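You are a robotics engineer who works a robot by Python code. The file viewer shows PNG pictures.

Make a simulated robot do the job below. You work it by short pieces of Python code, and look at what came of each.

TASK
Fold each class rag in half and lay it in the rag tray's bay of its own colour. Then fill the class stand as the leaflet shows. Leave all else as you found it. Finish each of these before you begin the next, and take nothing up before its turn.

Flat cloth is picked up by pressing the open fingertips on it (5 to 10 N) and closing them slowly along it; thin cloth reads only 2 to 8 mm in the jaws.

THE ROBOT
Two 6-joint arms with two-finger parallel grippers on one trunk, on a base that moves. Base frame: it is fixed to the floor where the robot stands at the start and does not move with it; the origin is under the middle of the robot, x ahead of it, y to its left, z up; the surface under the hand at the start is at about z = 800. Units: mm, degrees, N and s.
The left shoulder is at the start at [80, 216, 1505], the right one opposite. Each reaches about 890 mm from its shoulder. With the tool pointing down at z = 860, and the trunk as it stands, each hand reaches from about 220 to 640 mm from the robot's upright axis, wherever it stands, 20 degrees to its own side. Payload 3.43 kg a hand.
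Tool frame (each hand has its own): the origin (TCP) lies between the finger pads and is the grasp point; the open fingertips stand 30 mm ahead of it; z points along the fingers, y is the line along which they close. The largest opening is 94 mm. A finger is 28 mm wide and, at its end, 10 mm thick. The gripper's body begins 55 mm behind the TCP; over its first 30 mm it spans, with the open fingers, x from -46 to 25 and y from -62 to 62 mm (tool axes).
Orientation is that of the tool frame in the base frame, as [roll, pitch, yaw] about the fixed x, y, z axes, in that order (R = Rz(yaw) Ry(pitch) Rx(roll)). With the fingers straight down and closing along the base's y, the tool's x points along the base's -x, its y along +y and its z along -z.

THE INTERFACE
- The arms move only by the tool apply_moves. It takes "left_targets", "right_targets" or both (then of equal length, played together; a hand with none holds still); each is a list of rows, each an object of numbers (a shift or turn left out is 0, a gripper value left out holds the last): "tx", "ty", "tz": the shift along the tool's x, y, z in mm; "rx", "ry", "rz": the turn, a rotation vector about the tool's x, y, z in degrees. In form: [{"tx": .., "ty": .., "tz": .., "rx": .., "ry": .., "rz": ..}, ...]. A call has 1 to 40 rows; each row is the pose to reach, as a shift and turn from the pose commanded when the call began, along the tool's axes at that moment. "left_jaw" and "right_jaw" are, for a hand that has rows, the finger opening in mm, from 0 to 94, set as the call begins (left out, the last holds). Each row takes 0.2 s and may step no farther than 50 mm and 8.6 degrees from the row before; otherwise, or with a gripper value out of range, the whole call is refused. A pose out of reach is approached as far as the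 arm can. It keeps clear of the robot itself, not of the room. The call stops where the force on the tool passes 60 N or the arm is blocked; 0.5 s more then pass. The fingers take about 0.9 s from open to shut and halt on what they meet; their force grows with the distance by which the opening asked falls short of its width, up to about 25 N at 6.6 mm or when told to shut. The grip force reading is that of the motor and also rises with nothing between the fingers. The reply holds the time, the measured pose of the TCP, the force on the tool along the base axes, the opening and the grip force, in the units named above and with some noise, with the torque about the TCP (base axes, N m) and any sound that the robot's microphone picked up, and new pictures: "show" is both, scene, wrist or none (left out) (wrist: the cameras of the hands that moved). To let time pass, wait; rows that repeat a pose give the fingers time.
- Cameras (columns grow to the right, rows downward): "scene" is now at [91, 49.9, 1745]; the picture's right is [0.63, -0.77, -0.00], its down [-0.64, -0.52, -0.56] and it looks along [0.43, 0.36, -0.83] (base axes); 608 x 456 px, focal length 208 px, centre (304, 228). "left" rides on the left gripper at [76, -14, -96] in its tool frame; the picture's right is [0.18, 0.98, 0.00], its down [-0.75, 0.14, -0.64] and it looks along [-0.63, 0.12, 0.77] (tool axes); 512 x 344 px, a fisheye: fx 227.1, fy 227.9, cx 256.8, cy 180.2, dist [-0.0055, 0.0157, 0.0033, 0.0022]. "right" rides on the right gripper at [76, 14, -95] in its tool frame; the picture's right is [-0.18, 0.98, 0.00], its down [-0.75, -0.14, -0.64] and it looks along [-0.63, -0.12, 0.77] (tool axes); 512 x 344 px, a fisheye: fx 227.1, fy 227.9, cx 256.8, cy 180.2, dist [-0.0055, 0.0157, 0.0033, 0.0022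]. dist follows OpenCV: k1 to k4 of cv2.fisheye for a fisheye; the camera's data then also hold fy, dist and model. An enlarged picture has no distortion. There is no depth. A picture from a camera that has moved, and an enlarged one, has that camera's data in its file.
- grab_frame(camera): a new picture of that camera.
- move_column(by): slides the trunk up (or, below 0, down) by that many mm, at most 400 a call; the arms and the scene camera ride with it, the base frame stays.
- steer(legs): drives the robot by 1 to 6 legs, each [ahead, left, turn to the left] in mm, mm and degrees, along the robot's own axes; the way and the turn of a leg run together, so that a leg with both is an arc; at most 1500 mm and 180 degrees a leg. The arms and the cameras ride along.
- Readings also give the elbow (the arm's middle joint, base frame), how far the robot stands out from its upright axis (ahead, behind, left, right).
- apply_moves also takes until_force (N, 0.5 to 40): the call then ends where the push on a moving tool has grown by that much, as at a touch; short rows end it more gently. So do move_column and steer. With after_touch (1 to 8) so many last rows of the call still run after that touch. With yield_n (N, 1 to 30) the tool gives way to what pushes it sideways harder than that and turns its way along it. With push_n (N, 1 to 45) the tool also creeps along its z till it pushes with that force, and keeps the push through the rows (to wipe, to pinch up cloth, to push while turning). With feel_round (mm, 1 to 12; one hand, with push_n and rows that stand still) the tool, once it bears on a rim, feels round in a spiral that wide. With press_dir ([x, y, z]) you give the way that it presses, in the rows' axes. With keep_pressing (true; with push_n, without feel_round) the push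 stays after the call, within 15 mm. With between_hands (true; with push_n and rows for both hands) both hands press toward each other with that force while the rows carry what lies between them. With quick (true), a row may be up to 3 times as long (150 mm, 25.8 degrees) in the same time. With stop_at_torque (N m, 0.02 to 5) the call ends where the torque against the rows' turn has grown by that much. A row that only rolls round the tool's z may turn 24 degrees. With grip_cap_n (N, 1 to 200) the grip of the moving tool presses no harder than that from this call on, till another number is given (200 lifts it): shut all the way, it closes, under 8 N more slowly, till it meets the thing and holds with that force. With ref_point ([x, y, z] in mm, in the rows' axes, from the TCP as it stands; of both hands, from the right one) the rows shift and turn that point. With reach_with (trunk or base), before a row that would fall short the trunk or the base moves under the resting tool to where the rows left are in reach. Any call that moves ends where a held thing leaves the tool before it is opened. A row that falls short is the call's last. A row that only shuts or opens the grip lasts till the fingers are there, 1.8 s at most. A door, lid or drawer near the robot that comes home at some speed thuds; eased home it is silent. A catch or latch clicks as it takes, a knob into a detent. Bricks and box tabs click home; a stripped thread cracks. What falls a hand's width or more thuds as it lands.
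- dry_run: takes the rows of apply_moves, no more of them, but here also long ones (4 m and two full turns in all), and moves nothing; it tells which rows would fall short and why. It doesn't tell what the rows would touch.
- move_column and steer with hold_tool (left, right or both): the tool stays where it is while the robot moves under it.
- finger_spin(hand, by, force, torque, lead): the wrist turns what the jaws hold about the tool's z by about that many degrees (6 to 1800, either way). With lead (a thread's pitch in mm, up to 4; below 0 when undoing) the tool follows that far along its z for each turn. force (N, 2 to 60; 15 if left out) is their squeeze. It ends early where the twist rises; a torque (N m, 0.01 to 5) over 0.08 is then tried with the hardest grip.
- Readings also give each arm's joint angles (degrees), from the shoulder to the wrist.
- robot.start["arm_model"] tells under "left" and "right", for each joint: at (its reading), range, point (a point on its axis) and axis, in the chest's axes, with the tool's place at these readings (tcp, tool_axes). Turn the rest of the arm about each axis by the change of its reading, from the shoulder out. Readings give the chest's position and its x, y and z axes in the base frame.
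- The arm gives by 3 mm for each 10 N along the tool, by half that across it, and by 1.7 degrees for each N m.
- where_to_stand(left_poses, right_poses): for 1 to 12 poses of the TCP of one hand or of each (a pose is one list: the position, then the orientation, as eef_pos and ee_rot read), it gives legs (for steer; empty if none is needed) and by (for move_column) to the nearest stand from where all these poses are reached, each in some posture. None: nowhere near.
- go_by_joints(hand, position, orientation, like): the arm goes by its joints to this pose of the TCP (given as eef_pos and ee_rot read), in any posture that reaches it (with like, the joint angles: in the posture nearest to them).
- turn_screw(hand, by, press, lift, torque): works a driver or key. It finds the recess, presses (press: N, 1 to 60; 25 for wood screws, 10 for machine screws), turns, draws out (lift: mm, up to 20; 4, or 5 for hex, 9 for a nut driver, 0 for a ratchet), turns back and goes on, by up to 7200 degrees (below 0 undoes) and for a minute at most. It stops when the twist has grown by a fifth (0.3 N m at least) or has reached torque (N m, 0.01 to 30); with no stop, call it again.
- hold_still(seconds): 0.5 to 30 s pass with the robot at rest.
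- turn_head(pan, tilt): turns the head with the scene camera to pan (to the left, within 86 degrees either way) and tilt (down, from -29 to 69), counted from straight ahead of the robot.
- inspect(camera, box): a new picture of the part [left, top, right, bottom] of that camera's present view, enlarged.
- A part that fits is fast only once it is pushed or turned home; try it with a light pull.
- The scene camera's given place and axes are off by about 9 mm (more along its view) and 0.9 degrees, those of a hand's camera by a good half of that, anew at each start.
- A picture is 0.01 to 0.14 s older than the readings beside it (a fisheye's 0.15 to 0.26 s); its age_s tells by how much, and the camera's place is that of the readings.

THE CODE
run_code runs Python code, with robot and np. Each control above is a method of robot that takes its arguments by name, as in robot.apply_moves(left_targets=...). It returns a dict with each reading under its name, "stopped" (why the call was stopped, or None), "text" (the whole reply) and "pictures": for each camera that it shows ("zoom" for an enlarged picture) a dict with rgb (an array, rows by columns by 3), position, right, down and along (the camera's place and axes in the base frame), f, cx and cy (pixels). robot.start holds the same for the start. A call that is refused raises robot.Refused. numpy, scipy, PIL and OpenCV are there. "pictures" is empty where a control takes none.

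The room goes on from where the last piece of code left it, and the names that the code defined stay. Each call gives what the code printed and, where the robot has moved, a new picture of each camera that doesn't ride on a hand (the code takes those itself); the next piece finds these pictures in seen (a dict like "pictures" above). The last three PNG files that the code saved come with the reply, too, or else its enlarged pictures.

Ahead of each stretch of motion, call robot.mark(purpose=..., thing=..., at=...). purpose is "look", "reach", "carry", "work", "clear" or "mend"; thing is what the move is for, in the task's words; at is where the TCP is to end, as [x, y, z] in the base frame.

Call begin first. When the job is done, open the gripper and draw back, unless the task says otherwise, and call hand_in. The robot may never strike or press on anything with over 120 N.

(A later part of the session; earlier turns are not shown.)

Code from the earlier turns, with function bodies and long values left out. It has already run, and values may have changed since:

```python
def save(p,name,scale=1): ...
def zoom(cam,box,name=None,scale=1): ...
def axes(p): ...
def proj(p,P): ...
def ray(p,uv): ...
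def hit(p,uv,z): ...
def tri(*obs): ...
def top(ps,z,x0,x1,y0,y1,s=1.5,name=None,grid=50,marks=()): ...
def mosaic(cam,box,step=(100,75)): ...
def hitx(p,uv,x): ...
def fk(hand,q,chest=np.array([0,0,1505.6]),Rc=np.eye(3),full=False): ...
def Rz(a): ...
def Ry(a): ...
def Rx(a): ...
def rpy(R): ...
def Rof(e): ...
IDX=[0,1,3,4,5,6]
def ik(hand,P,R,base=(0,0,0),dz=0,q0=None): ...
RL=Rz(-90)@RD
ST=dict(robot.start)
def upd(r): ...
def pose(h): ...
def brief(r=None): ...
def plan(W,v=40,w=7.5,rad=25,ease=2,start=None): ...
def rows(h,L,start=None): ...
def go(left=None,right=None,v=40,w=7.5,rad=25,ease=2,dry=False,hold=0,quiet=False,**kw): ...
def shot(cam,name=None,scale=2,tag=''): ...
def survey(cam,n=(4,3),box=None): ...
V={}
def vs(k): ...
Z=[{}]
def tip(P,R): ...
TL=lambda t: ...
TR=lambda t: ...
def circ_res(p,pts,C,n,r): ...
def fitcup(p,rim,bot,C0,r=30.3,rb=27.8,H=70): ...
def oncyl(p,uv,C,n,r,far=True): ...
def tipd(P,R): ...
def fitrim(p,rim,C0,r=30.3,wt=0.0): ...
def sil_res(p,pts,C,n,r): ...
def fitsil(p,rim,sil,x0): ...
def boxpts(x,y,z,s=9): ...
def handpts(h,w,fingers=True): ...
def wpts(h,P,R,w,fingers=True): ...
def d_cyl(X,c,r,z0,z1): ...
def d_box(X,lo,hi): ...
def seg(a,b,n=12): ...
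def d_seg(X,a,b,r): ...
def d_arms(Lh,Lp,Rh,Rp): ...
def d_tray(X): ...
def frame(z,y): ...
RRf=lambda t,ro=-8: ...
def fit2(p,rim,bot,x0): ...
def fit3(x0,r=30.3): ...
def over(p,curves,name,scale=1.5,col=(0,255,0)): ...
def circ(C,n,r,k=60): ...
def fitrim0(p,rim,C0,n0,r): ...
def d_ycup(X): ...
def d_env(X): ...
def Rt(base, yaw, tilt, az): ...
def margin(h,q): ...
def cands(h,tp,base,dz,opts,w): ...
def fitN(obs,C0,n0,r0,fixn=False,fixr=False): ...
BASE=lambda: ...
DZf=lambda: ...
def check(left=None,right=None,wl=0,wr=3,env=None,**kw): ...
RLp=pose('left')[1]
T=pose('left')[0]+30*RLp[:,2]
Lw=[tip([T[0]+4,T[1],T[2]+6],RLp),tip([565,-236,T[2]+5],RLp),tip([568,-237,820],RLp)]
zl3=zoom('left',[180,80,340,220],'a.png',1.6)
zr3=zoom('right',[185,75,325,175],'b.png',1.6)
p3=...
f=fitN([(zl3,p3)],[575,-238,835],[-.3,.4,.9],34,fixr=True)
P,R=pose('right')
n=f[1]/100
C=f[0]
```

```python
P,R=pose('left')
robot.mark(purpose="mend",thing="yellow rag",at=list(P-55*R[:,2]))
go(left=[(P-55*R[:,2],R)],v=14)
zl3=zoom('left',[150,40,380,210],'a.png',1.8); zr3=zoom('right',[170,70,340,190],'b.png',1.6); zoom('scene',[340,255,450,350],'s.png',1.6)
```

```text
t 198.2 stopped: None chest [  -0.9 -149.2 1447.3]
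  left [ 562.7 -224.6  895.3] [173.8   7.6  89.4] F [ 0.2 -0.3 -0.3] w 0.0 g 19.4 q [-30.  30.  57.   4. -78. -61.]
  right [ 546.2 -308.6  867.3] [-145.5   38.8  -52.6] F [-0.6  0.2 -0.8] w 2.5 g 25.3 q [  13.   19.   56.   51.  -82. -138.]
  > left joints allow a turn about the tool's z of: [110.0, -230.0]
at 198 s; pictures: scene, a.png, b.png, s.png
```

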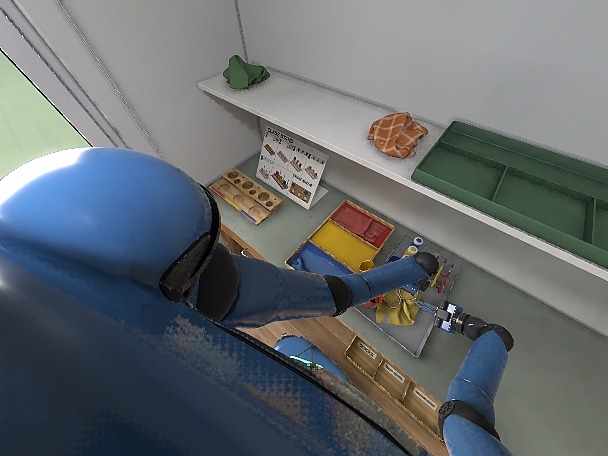

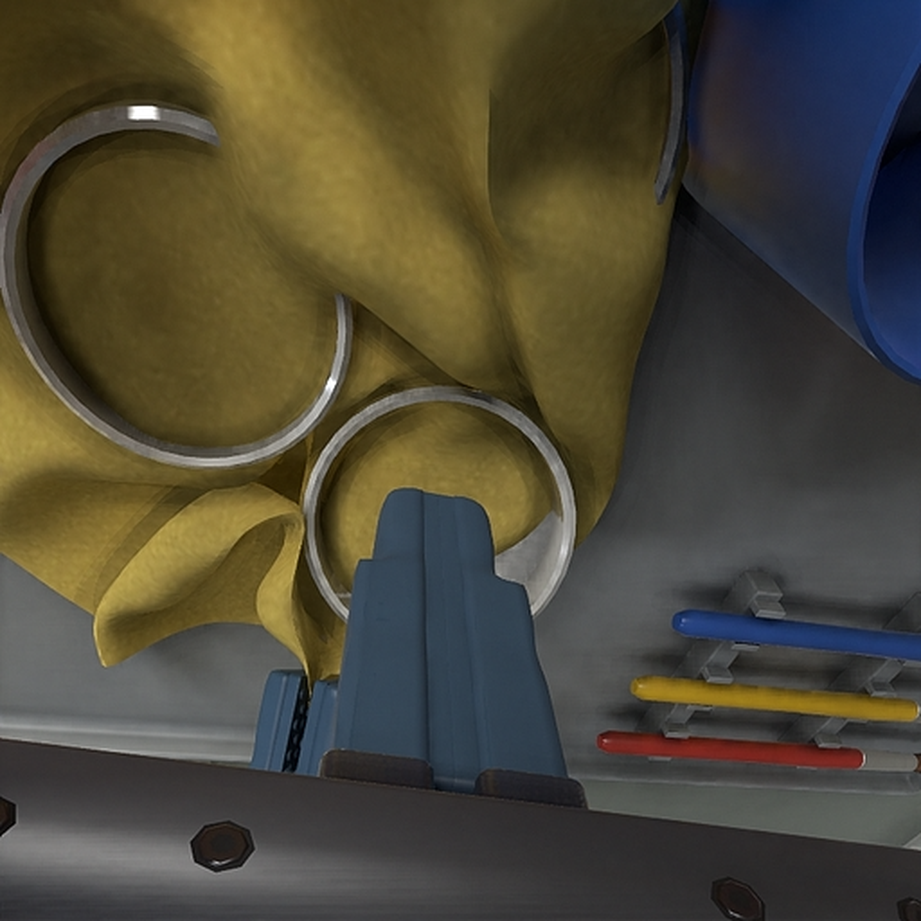

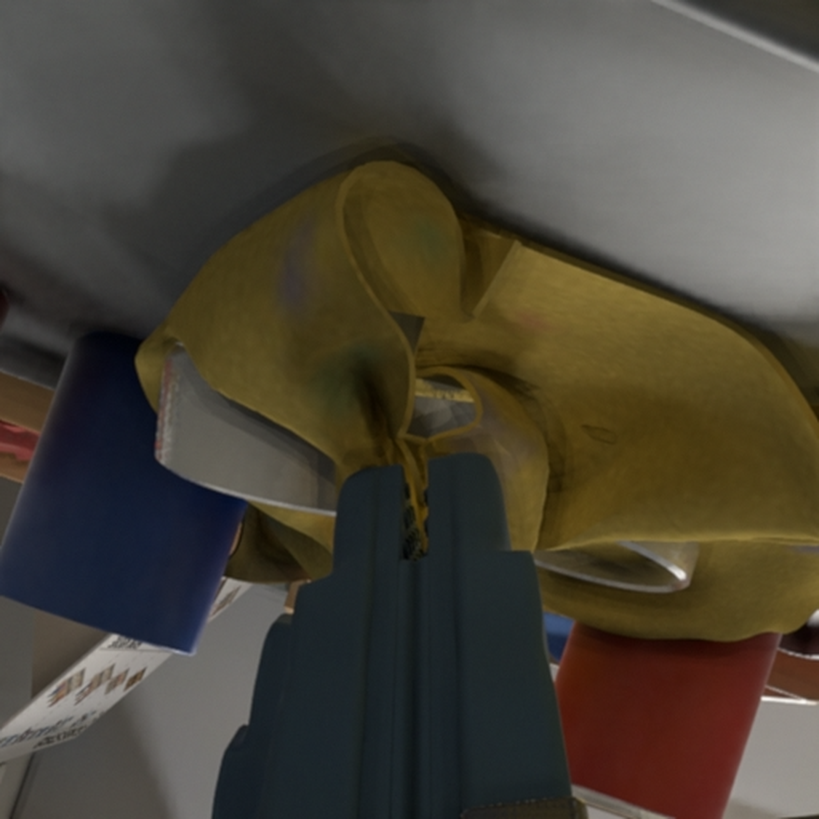

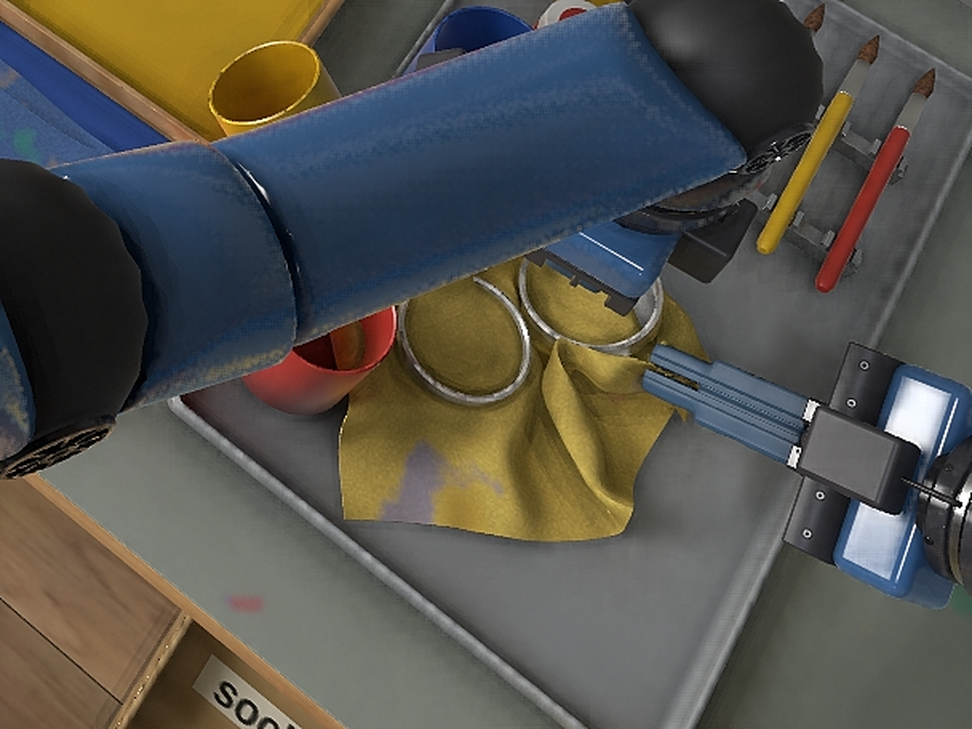

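```python
p3=np.array([(335,620),(308,565),(302,510),(322,445),(375,400),(440,386),(495,396),(550,440),(576,510),(568,570),(542,615)])/1.8
f=fitN([(zl3,p3)],[577,-236,835],[-.3,.4,.9],34,fixr=True); print(f)
n=f[1]/np.linalg.norm(f[1]);C=f[0]
over(zr3,[circ(C,n,34),circ(C-20*n,n,33)],'b.png',1.6)
cc=circ(C,n,32.8,361); az=np.degrees(np.arctan2(cc[:,1]-C[1],cc[:,0]-C[0]))
for a in(-60,-40,-20,0,120,140,160,180): i=np.argmin(np.abs((az-a+180)%360-180)); print(a,cc[i].round(1))
for yaw in(-40,-25,-10):
  for tl in(0,8):
    R=Rz(yaw)@Rx(-tl)@RL; P=tip([578,-238,825],R)[0]; X=wpts('left',P,R,56); q,e,pl_=ik('left',P,R,base=BASE(),dz=DZf())
    for tp in([550,-286,850],[570,-290,890]):
        RRx=pose('right')[1];Pr=tip(tp,RRx)[0];XR=wpts('right',Pr,RRx,3); qr,er,pr_=ik('right',Pr,RRx,base=BASE(),dz=DZf())
        print(yaw,tl,round(e),q[IDX].round(),'env',round(d_env(X)),'arms',round(d_arms(X,pl_,XR,pr_)))
```

```text
(array([ 573.8, -236.5,  835.4]), array([-16.,  43.,  89.]), np.float64(34.0), np.float64(0.58))
-60 [ 588.5 -261.8  850.3]
-40 [ 596.7 -255.8  848.8]
-20 [ 603.1 -246.9  845.7]
0 [ 606.1 -236.3  841.1]
120 [ 559.1 -211.2  820.5]
140 [ 550.9 -217.2  822. ]
160 [ 544.5 -226.1  825.1]
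180 [ 541.5 -236.7  829.7]
-40 0 15 [-31.  50.  12.   0. -61. -99.] env 35 arms 27
-40 0 15 [-31.  50.  12.   0. -61. -99.] env 35 arms 8
-40 8 21 [ -28.   50.   12.    9.  -63. -106.] env 32 arms 37
-40 8 21 [ -28.   50.   12.    9.  -63. -106.] env 32 arms 15
-25 0 15 [-31.  50.  12.   0. -61. -84.] env 36 arms 30
-25 0 15 [-31.  50.  12.   0. -61. -84.] env 36 arms 5
-25 8 15 [-28.  50.  12.   9. -61. -91.] env 35 arms 40
-25 8 15 [-28.  50.  12.   9. -61. -91.] env 35 arms 14
-10 0 15 [-31.  50.  12.   0. -61. -69.] env 36 arms 28
-10 0 15 [-31.  50.  12.   0. -61. -69.] env 36 arms 5
-10 8 9 [-28.  50.  12.   9. -59. -76.] env 35 arms 32
-10 8 9 [-28.  50.  12.   9. -59. -76.] env 35 arms 18
at 198 s; pictures: b.png
```

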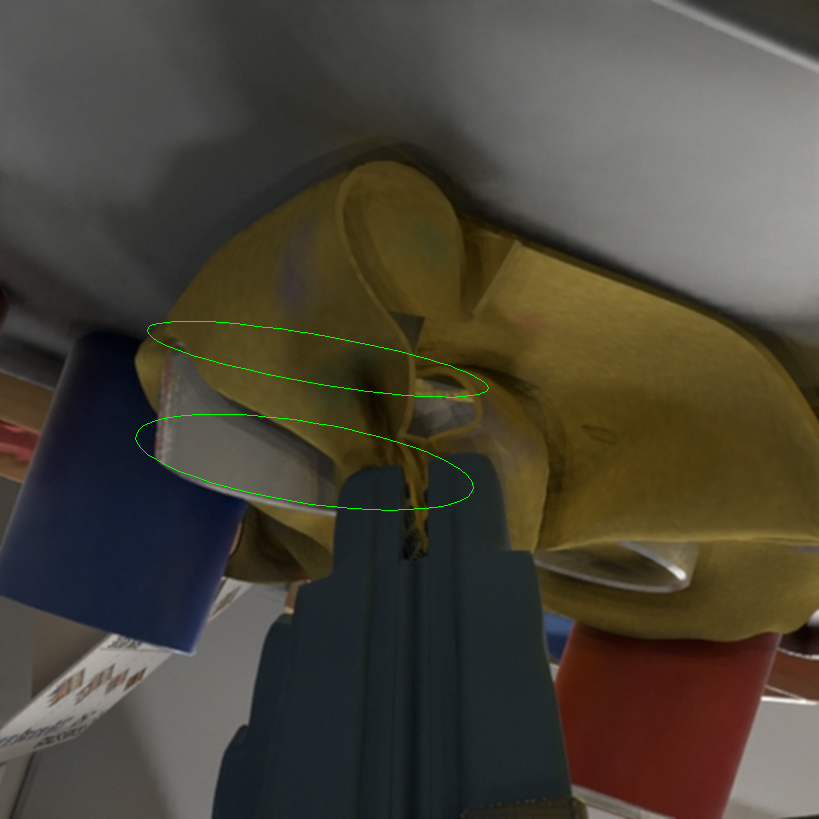

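```python
robot.mark(purpose="mend",thing="yellow rag",at=[574,-238,885])
upd(robot.move_column(by=-45,hold_tool='both'))
RLd=Rz(-8)@Rx(-2)@RL
Lw=[tip([574,-238,862],RLd)]
o=check(Lw,None,wl=56,v=12)
go(left=Lw,v=8,w=3,left_jaw=56,grip_cap_n=200,hold=2)
zl3=zoom('left',[150,60,380,230],'a.png',1.8); zr3=zoom('right',[170,70,340,210],'b.png',1.6)
```

```text
rows 4 min envL,envR,arms,-ikL,-ikR [49. 85. 29. -0. -0.] at [0 0 3 3 0]
t 201.2 stopped: None chest [   0.3 -149.4 1402.1]
  left [ 574.  -235.6  891.5] [-180.     2.    82.5] F [ 0.8 -0.6  0.7] w 56.2 g 0.0 q [-31.  40.  48.   2. -87. -67.]
  right [ 546.7 -309.1  867.2] [-145.5   38.9  -52.5] F [ 0.7 -0.4 -0.5] w 2.5 g 25.2 q [  13.   16.   68.   50.  -89. -131.]
  > left joints allow a turn about the tool's z of: [100.0, -240.0]
at 201 s; pictures: scene, a.png, b.png
```

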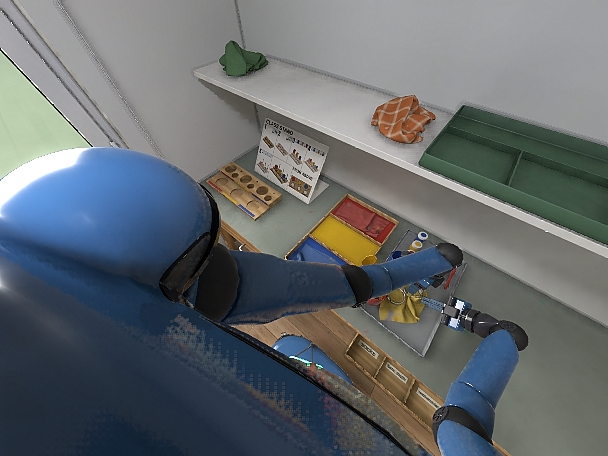

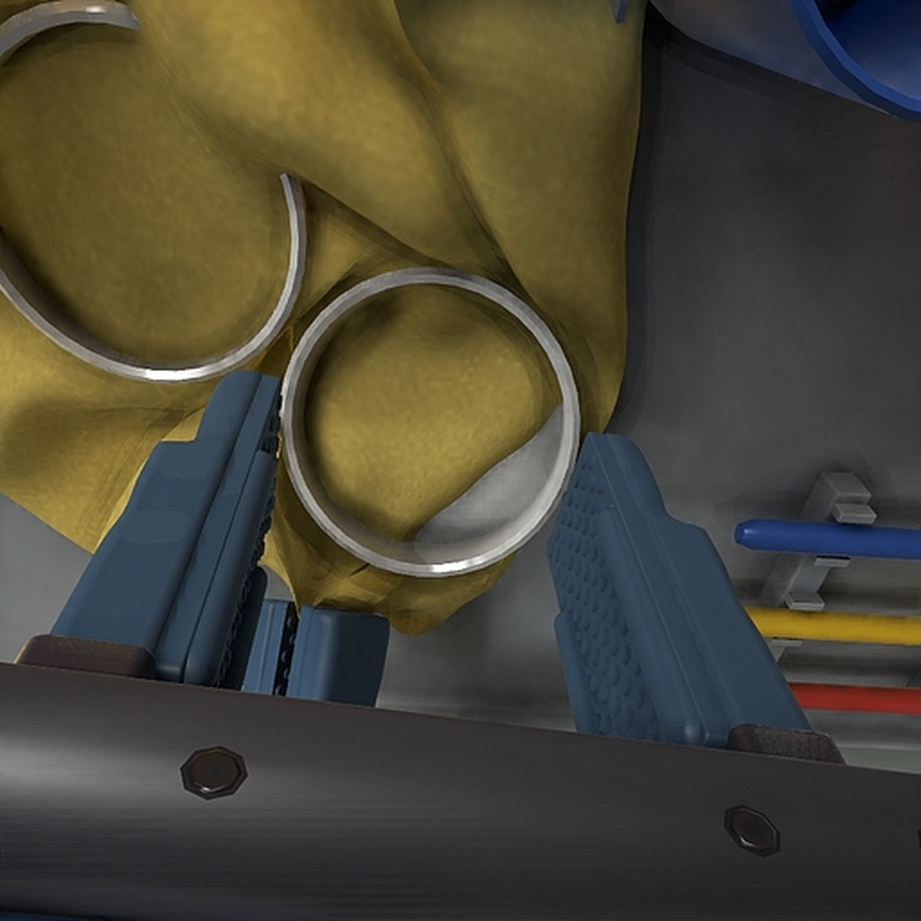

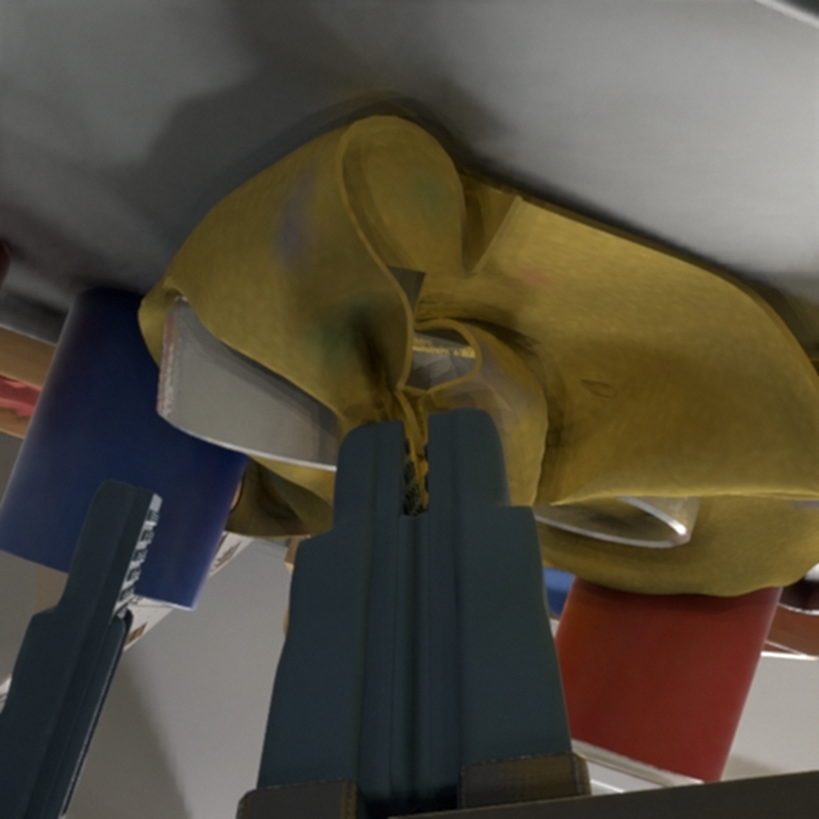

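```python
p3=np.array([(282,410),(300,335),(355,283),(420,267),(490,281),(548,325),(577,395),(577,460),(548,525),(490,567),(430,577),(360,555),(305,495)])/1.8
f=fitN([(zl3,p3)],[577,-236,835],[-.16,.4,.9],34,fixr=True); print(f)
n=f[1]/np.linalg.norm(f[1]);C=f[0]
P,R=pose('left')
def tiprect(P,R,w,s,z=30,hw=14): return np.array([[-hw,s*w/2,z],[hw,s*w/2,z],[hw,s*(w/2+10),z],[-hw,s*(w/2+10),z],[-hw,s*w/2,z]])@R.T+P
over(zl3,[circ(C,n,34),tiprect(P,R,56.2,1),tiprect(P,R,56.2,-1),tiprect(P,R,56.2,1,55),tiprect(P,R,56.2,-1,55)],'a.png',1.8)
print('dish in tool',R.T@(C-P))
```

```text
(array([ 574.4, -235.3,  836.5]), array([-27.,  25.,  93.]), np.float64(34.0), np.float64(0.5))
dish in tool [ 2.3  0.4 55. ]
at 201 s; pictures: a.png
```

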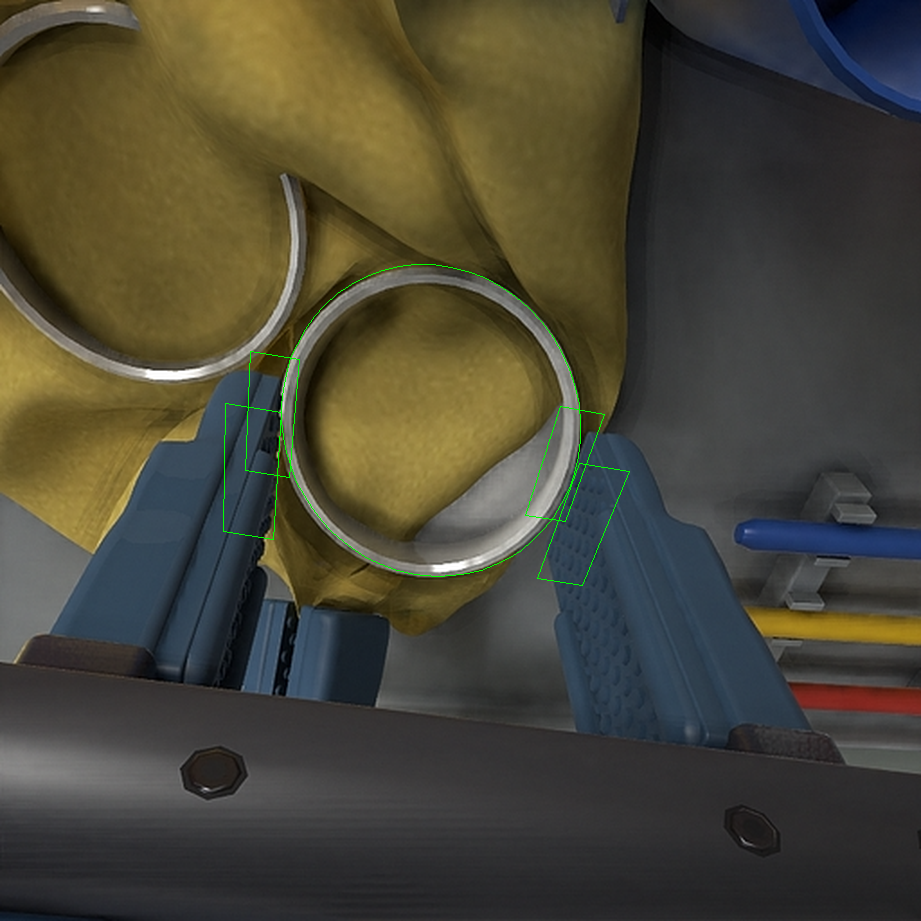

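```python
robot.mark(purpose="mend",thing="yellow rag",at=[575,-241,855])
go(left=[tip([575,-241.5,850],RLd)],v=10,quiet=True)
brief(upd(robot.apply_moves(left_targets=Z*9,push_n=24,keep_pressing=True)))
zl3=zoom('left',[150,60,380,230],'a.png',1.8); zr3=zoom('right',[170,70,340,210],'b.png',1.6)
```

```text
t 204.2 stopped: None chest [  -2.4 -149.6 1401.7]
  left [ 575.1 -244.4  855. ] [-179.4    2.2   81.7] F [-3.7  0.2 23. ] w 57.2 g 4.1 q [-31.  48.  26.   2. -73. -68.]
  right [ 546.7 -308.7  866.4] [-145.5   38.7  -52.6] F [ 2.6  0.2 -4.5] w 2.5 g 24.3 q [  13.   16.   68.   50.  -88. -131.]
  > left joints allow a turn about the tool's z of: [100.0, -240.0]
at 204 s; pictures: scene, a.png, b.png
```

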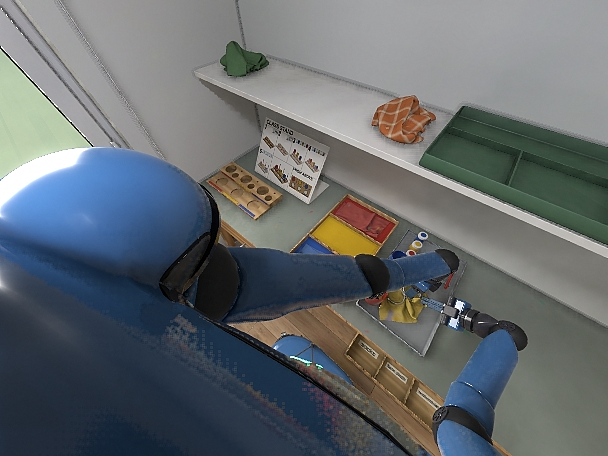

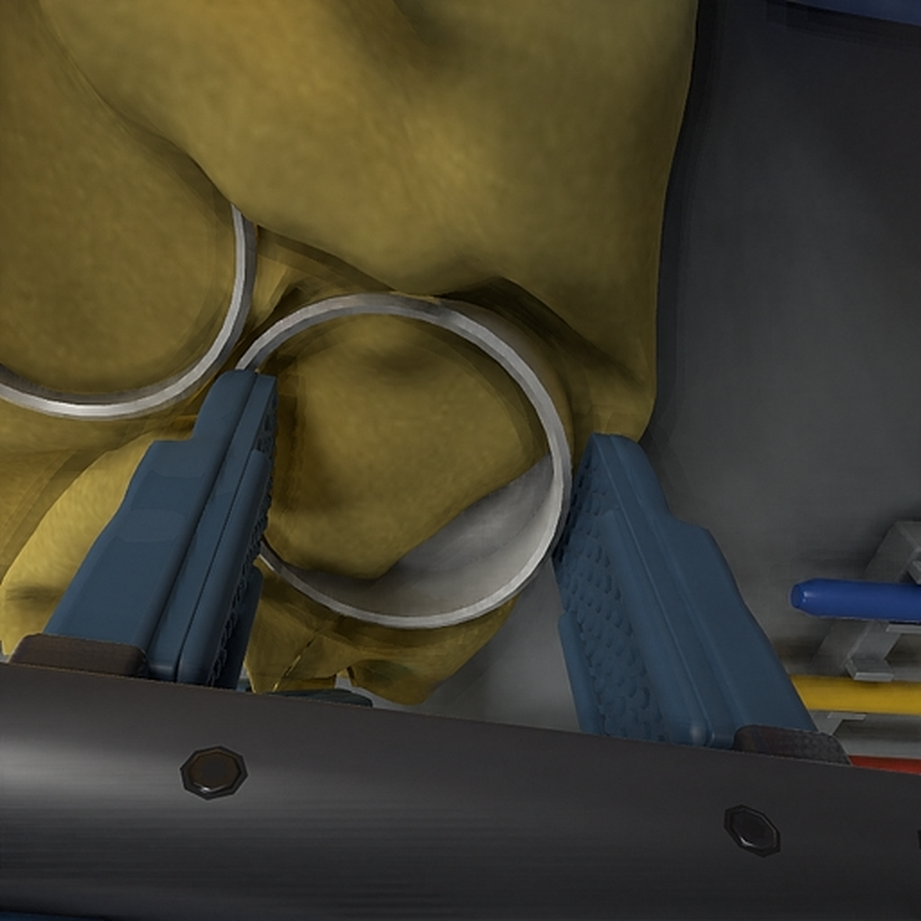

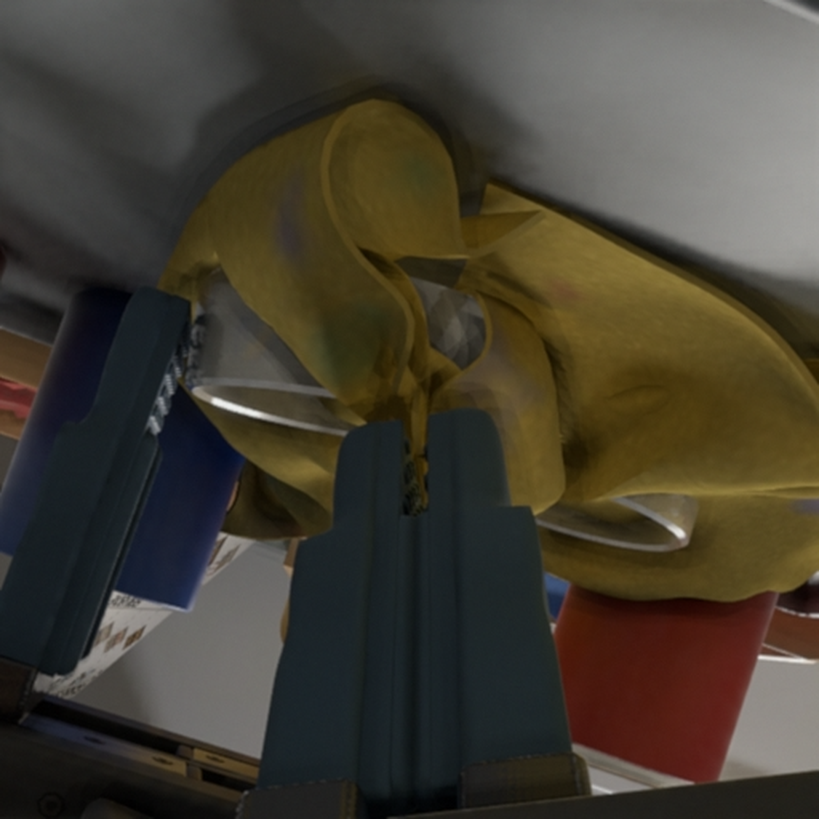

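```python
P,R=pose('left')
robot.mark(purpose="mend",thing="yellow rag",at=[577,-238,895])
go(left=[(P+[1,0,18],R),([577,-238,897],RLd)],v=14,rad=6,quiet=True)
zl3=zoom('left',[150,60,380,230],'a.png',1.8); zr3=zoom('right',[170,70,340,210],'b.png',1.6); brief()
```

```text
t 205.6 stopped: stopped in row 5 (left hand): the held thing left the tool; the commanded pose is now the measured one chest [   1.  -149.6 1402.7]
  left [ 576.4 -241.6  866.7] [179.8   1.8  82. ] F [ 0.6  0.1 -0.2] w 55.9 g 0.0 q [-31.  43.  38.   2. -80. -67.]
  right [ 547.6 -309.8  866.9] [-145.5   39.   -52.6] F [-0.1 -0.9 -0.6] w 2.5 g 24.6 q [  13.   16.   69.   50.  -89. -131.]
  > left joints allow a turn about the tool's z of: [100.0, -240.0]
  > stopped in row 5 (left hand): the held thing left the tool; the commanded pose is now the measured one
at 206 s; pictures: scene, a.png, b.png
```

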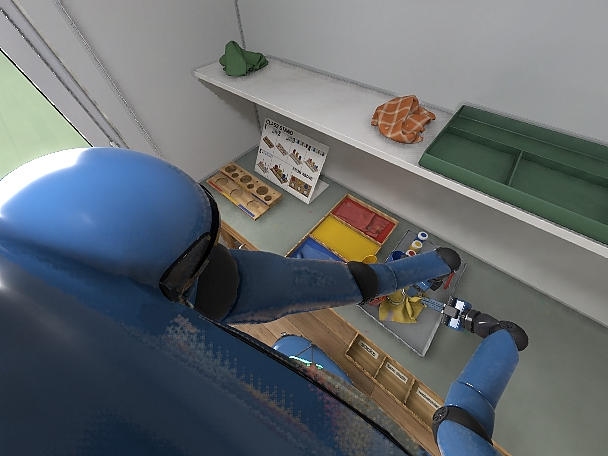

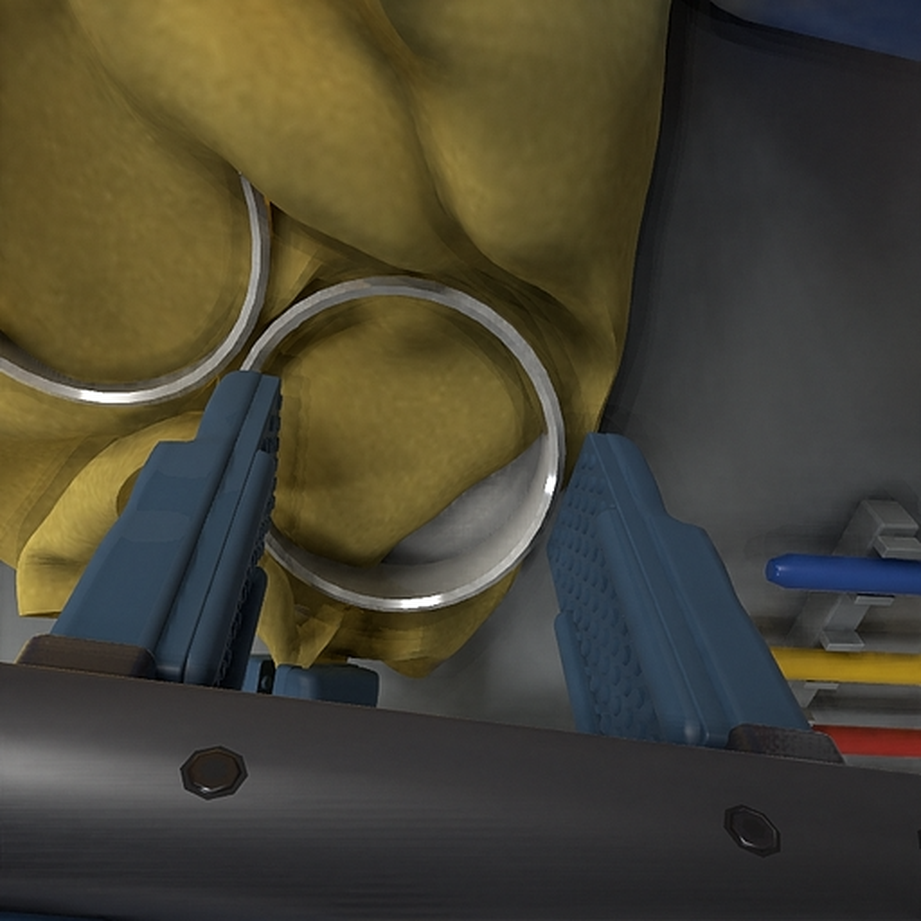

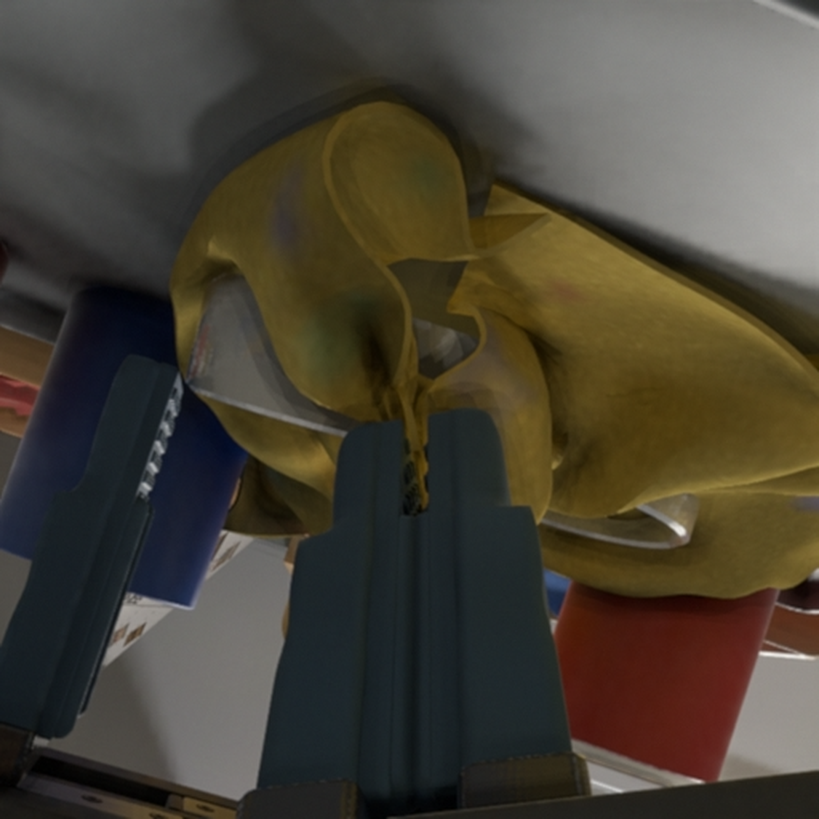

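```python
p3=np.array([(243,365),(290,305),(345,283),(400,277),(470,297),(530,350),(562,430),(560,500),(525,562),(470,600),(410,612),(340,600),(285,570)])/1.8
f=fitN([(zl3,p3)],[570,-240,828],[-.1,.2,.9],34,fixr=True); print(f)
n=f[1]/np.linalg.norm(f[1]);C=f[0]; Bc=C-17*n+[0,-6,0]; print('floor centre (bias corrected)',Bc)
P,R=pose('left')
RLd=Rz(-8)@Rx(-6)@RL
T1=np.array([Bc[0]+2,Bc[1]+3,858]); 
o=check([(P+[0,0,14],R),tip(T1,RLd),tip([Bc[0]+2,Bc[1]-1,812],RLd)],None,wl=0,v=10,rad=4)
robot.mark(purpose="mend",thing="yellow rag",at=list(tip([Bc[0]+2,Bc[1]-1,808],RLd)[0]))
go(left=[(P+[0,0,14],R),tip(T1,RLd)],v=12,rad=4,quiet=True)
brief(upd(robot.apply_moves(left_targets=Z,left_jaw=0)))
zl3=zoom('left',[150,60,380,230],'a.png',1.8)
```

```text
(array([ 570.8, -237.6,  832.1]), array([-12.,  21.,  97.]), np.float64(34.0), np.float64(0.43))
floor centre (bias corrected) [ 572.8 -247.2  815.6]
rows 9 min envL,envR,arms,-ikL,-ikR [26. 84. 20. -0. -0.] at [8 0 5 2 0]
t 207.8 stopped: None chest [   0.8 -148.7 1402.2]
  left [ 574.  -241.7  889.7] [179.9   6.3  81.9] F [0.6 0.2 0.3] w 0.0 g 18.8 q [-30.  39.  48.   6. -85. -68.]
  right [ 547.2 -309.6  866.9] [-145.5   38.8  -52.5] F [0.5 0.  0.1] w 2.5 g 24.8 q [  13.   16.   68.   50.  -89. -131.]
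  > left joints allow a turn about the tool's z of: [100.0, -240.0]
at 208 s; pictures: scene, a.png
```

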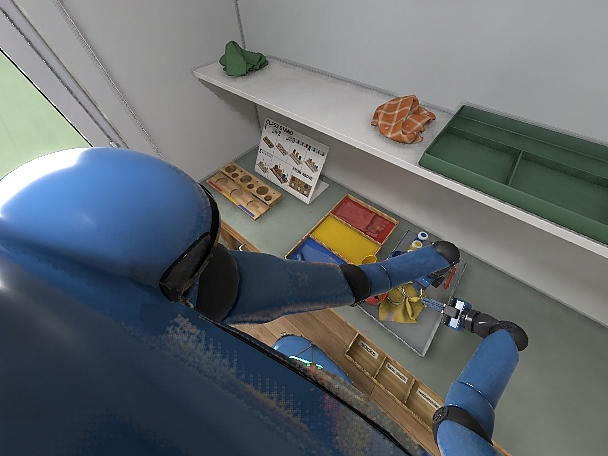

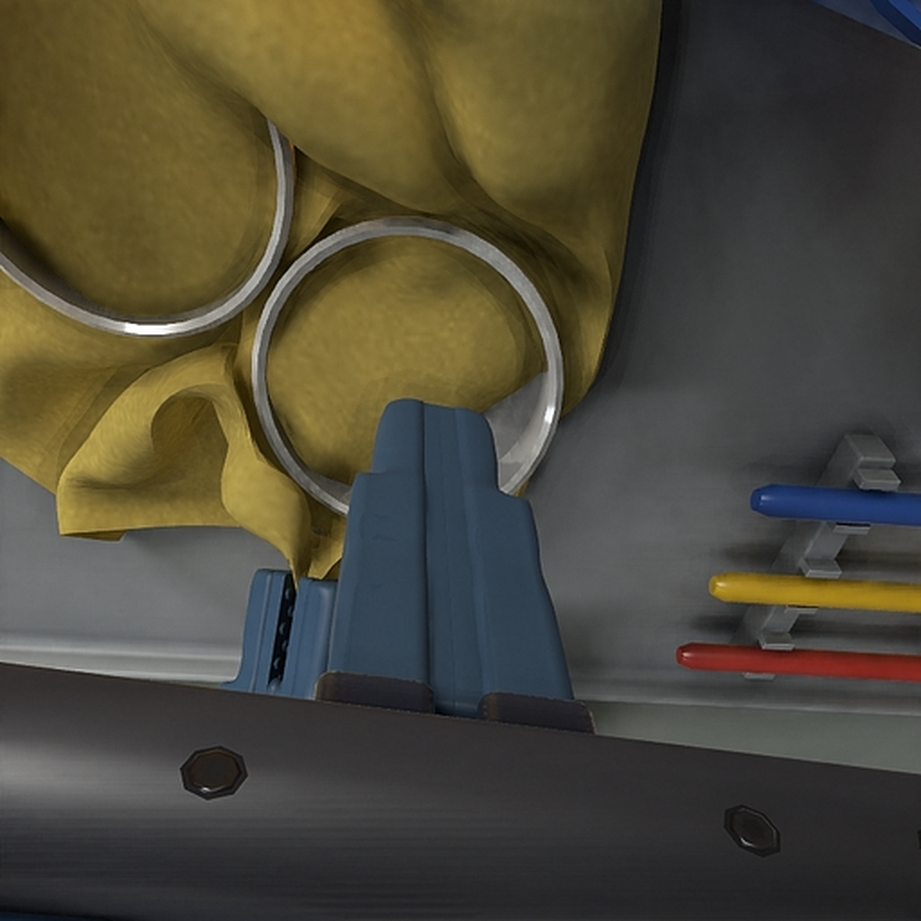

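```python
RLd=Rz(-8)@Rx(-3)@RL
go(left=[tip([574,-247,826],RLd)],v=12,quiet=True)
brief(upd(robot.apply_moves(left_targets=Z*8,push_n=26,keep_pressing=True)))
zl3=zoom('left',[150,60,380,230],'a.png',1.8); zr3=zoom('right',[170,70,340,210],'b.png',1.6)
```

```text
t 210.4 stopped: None chest [  -1.3 -149.  1402.3]
  left [ 574.5 -247.5  842.1] [-180.     3.1   81.9] F [-4.1  2.3 19.9] w 0.0 g 19.4 q [-31.  51.  16.   3. -66. -68.]
  right [ 545.8 -308.5  865.7] [-145.6   38.6  -52.9] F [ 2.7 -0.3 -7.6] w 2.5 g 24.7 q [  13.   16.   68.   50.  -88. -131.]
  > left hand out of reach, approached as far as the arm can: row 5 (row 5: the arm is stretched; short by 0.0 mm and 0.0 degrees)
  > left joints allow a turn about the tool's z of: [0.0, 0.0]
at 210 s; pictures: scene, a.png, b.png
```

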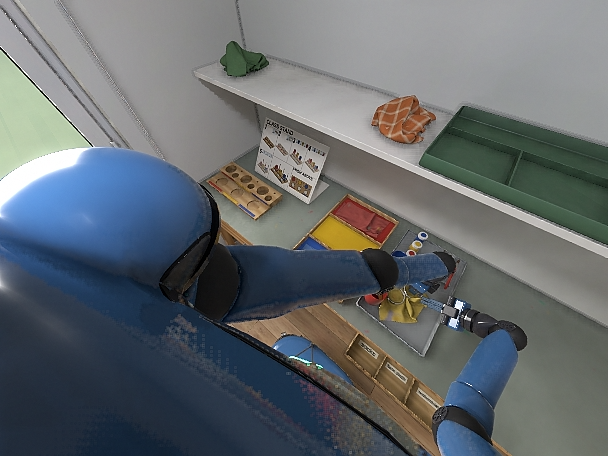

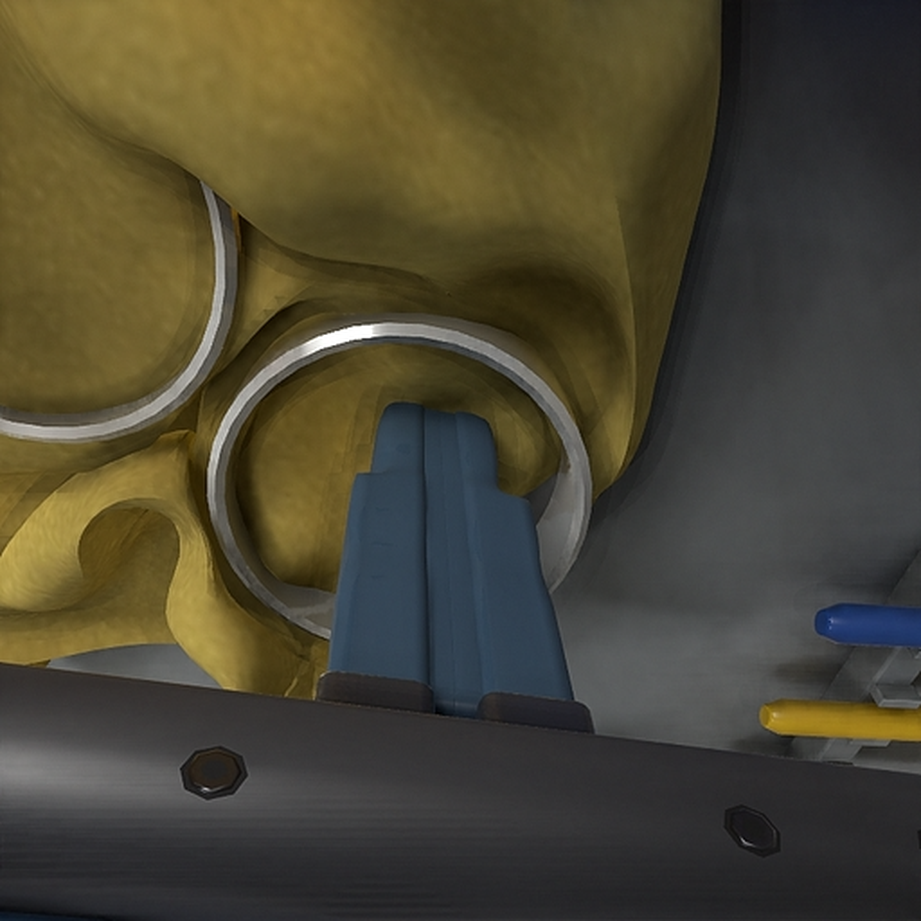

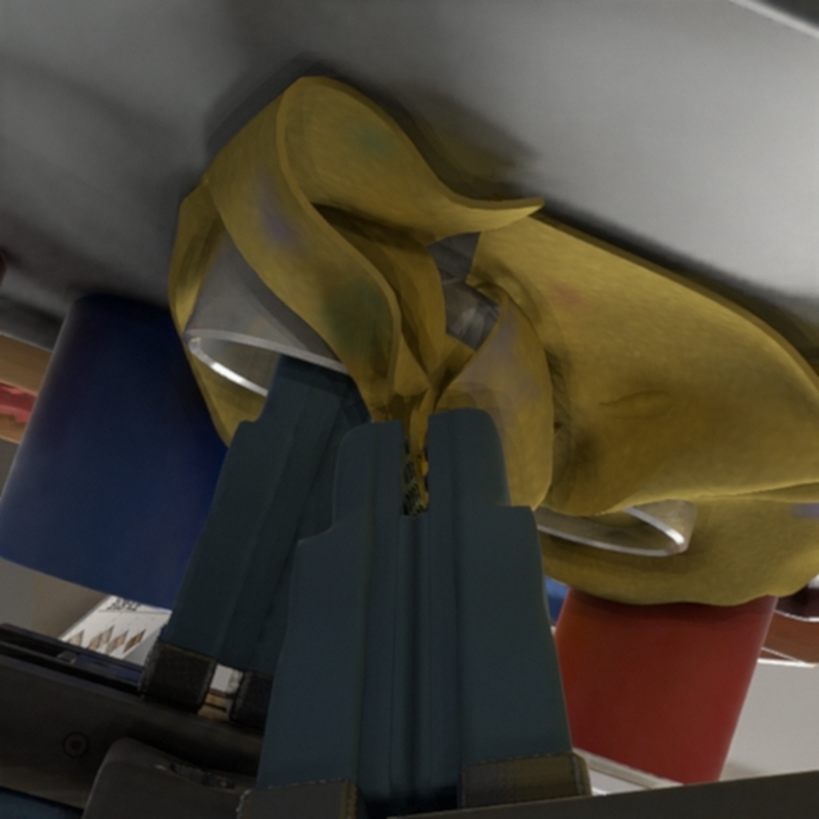

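```python
def ftip(h): P,R=pose(h); return P+30*R[:,2]
def st():
    print('t',ST['time_s'],ST['stopped'],'| L tip',ftip('left').round(1),'F',ST['left_wrist_force'],'w',ST['left_gripper_width'],'| R tip',ftip('right').round(1),'F',ST['right_wrist_force'],'w',ST['right_gripper_width'])
RRt=pose('right')[1]
robot.mark(purpose="mend",thing="yellow rag",at=list(tip([558,-318,837],RRt)[0]))
go(right=[tip([554,-298,843],RRt),tip([557,-310,838],RRt)],v=3,ease=0,rad=3,quiet=True,until_force=8); st()
zl3=zoom('left',[150,60,380,230],'a.png',1.8); zr3=zoom('right',[170,70,340,210],'b.png',1.6)
```

```text
t 212.7 None | L tip [ 576.2 -249.5  812.3] F [-2.2, -2.2, 17.3] w 0.0 | R tip [ 556.  -309.2  838.2] F [1.4, 4.8, -3.3] w 2.5
at 213 s; pictures: scene, a.png, b.png
```

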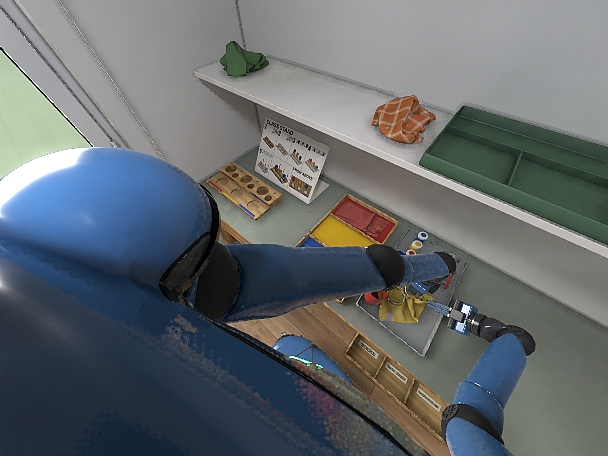

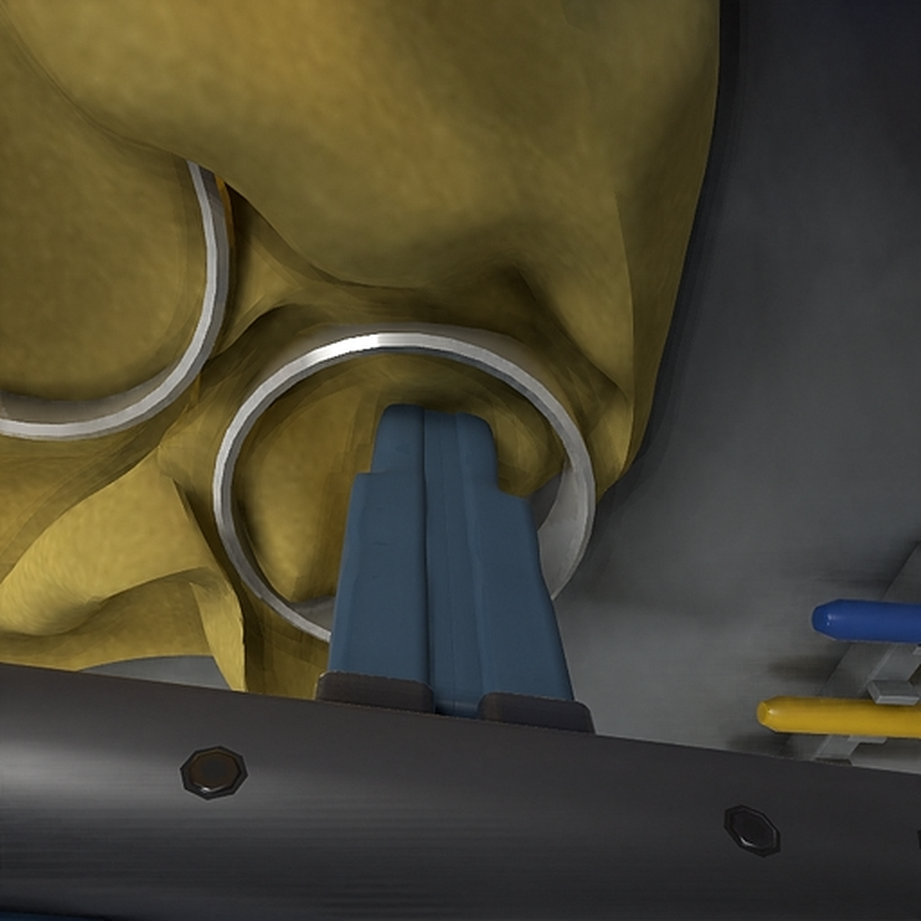

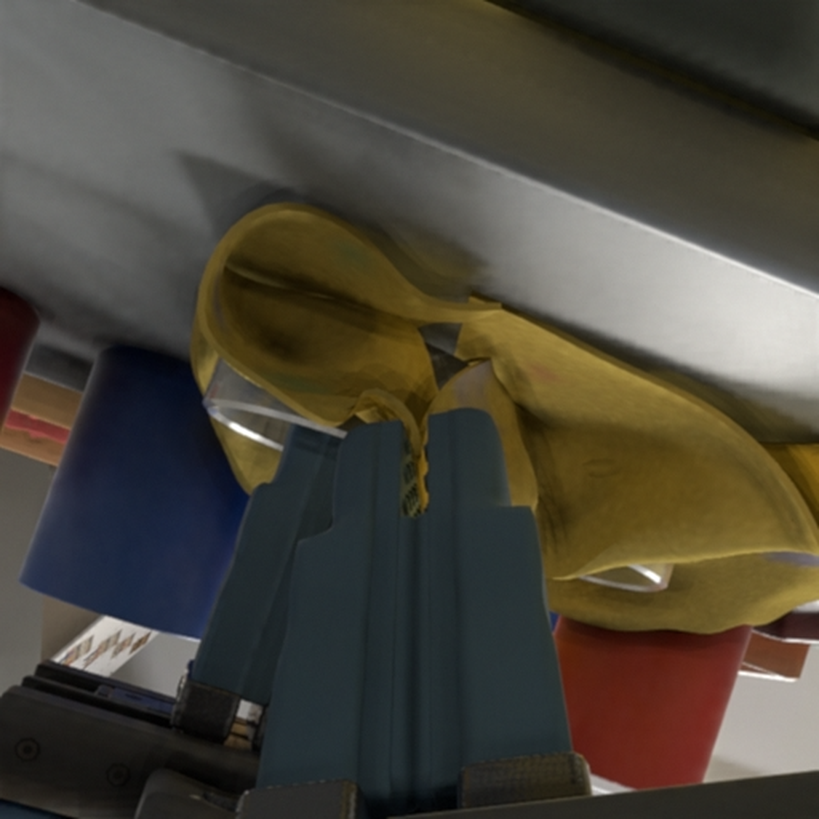

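```python
zs=zoom('scene',[395,275,450,325],'s.png',1.8); zoom('right',[205,100,290,165],'b.png',1.8)
```

```text
at 213 s; pictures: s.png, b.png
```

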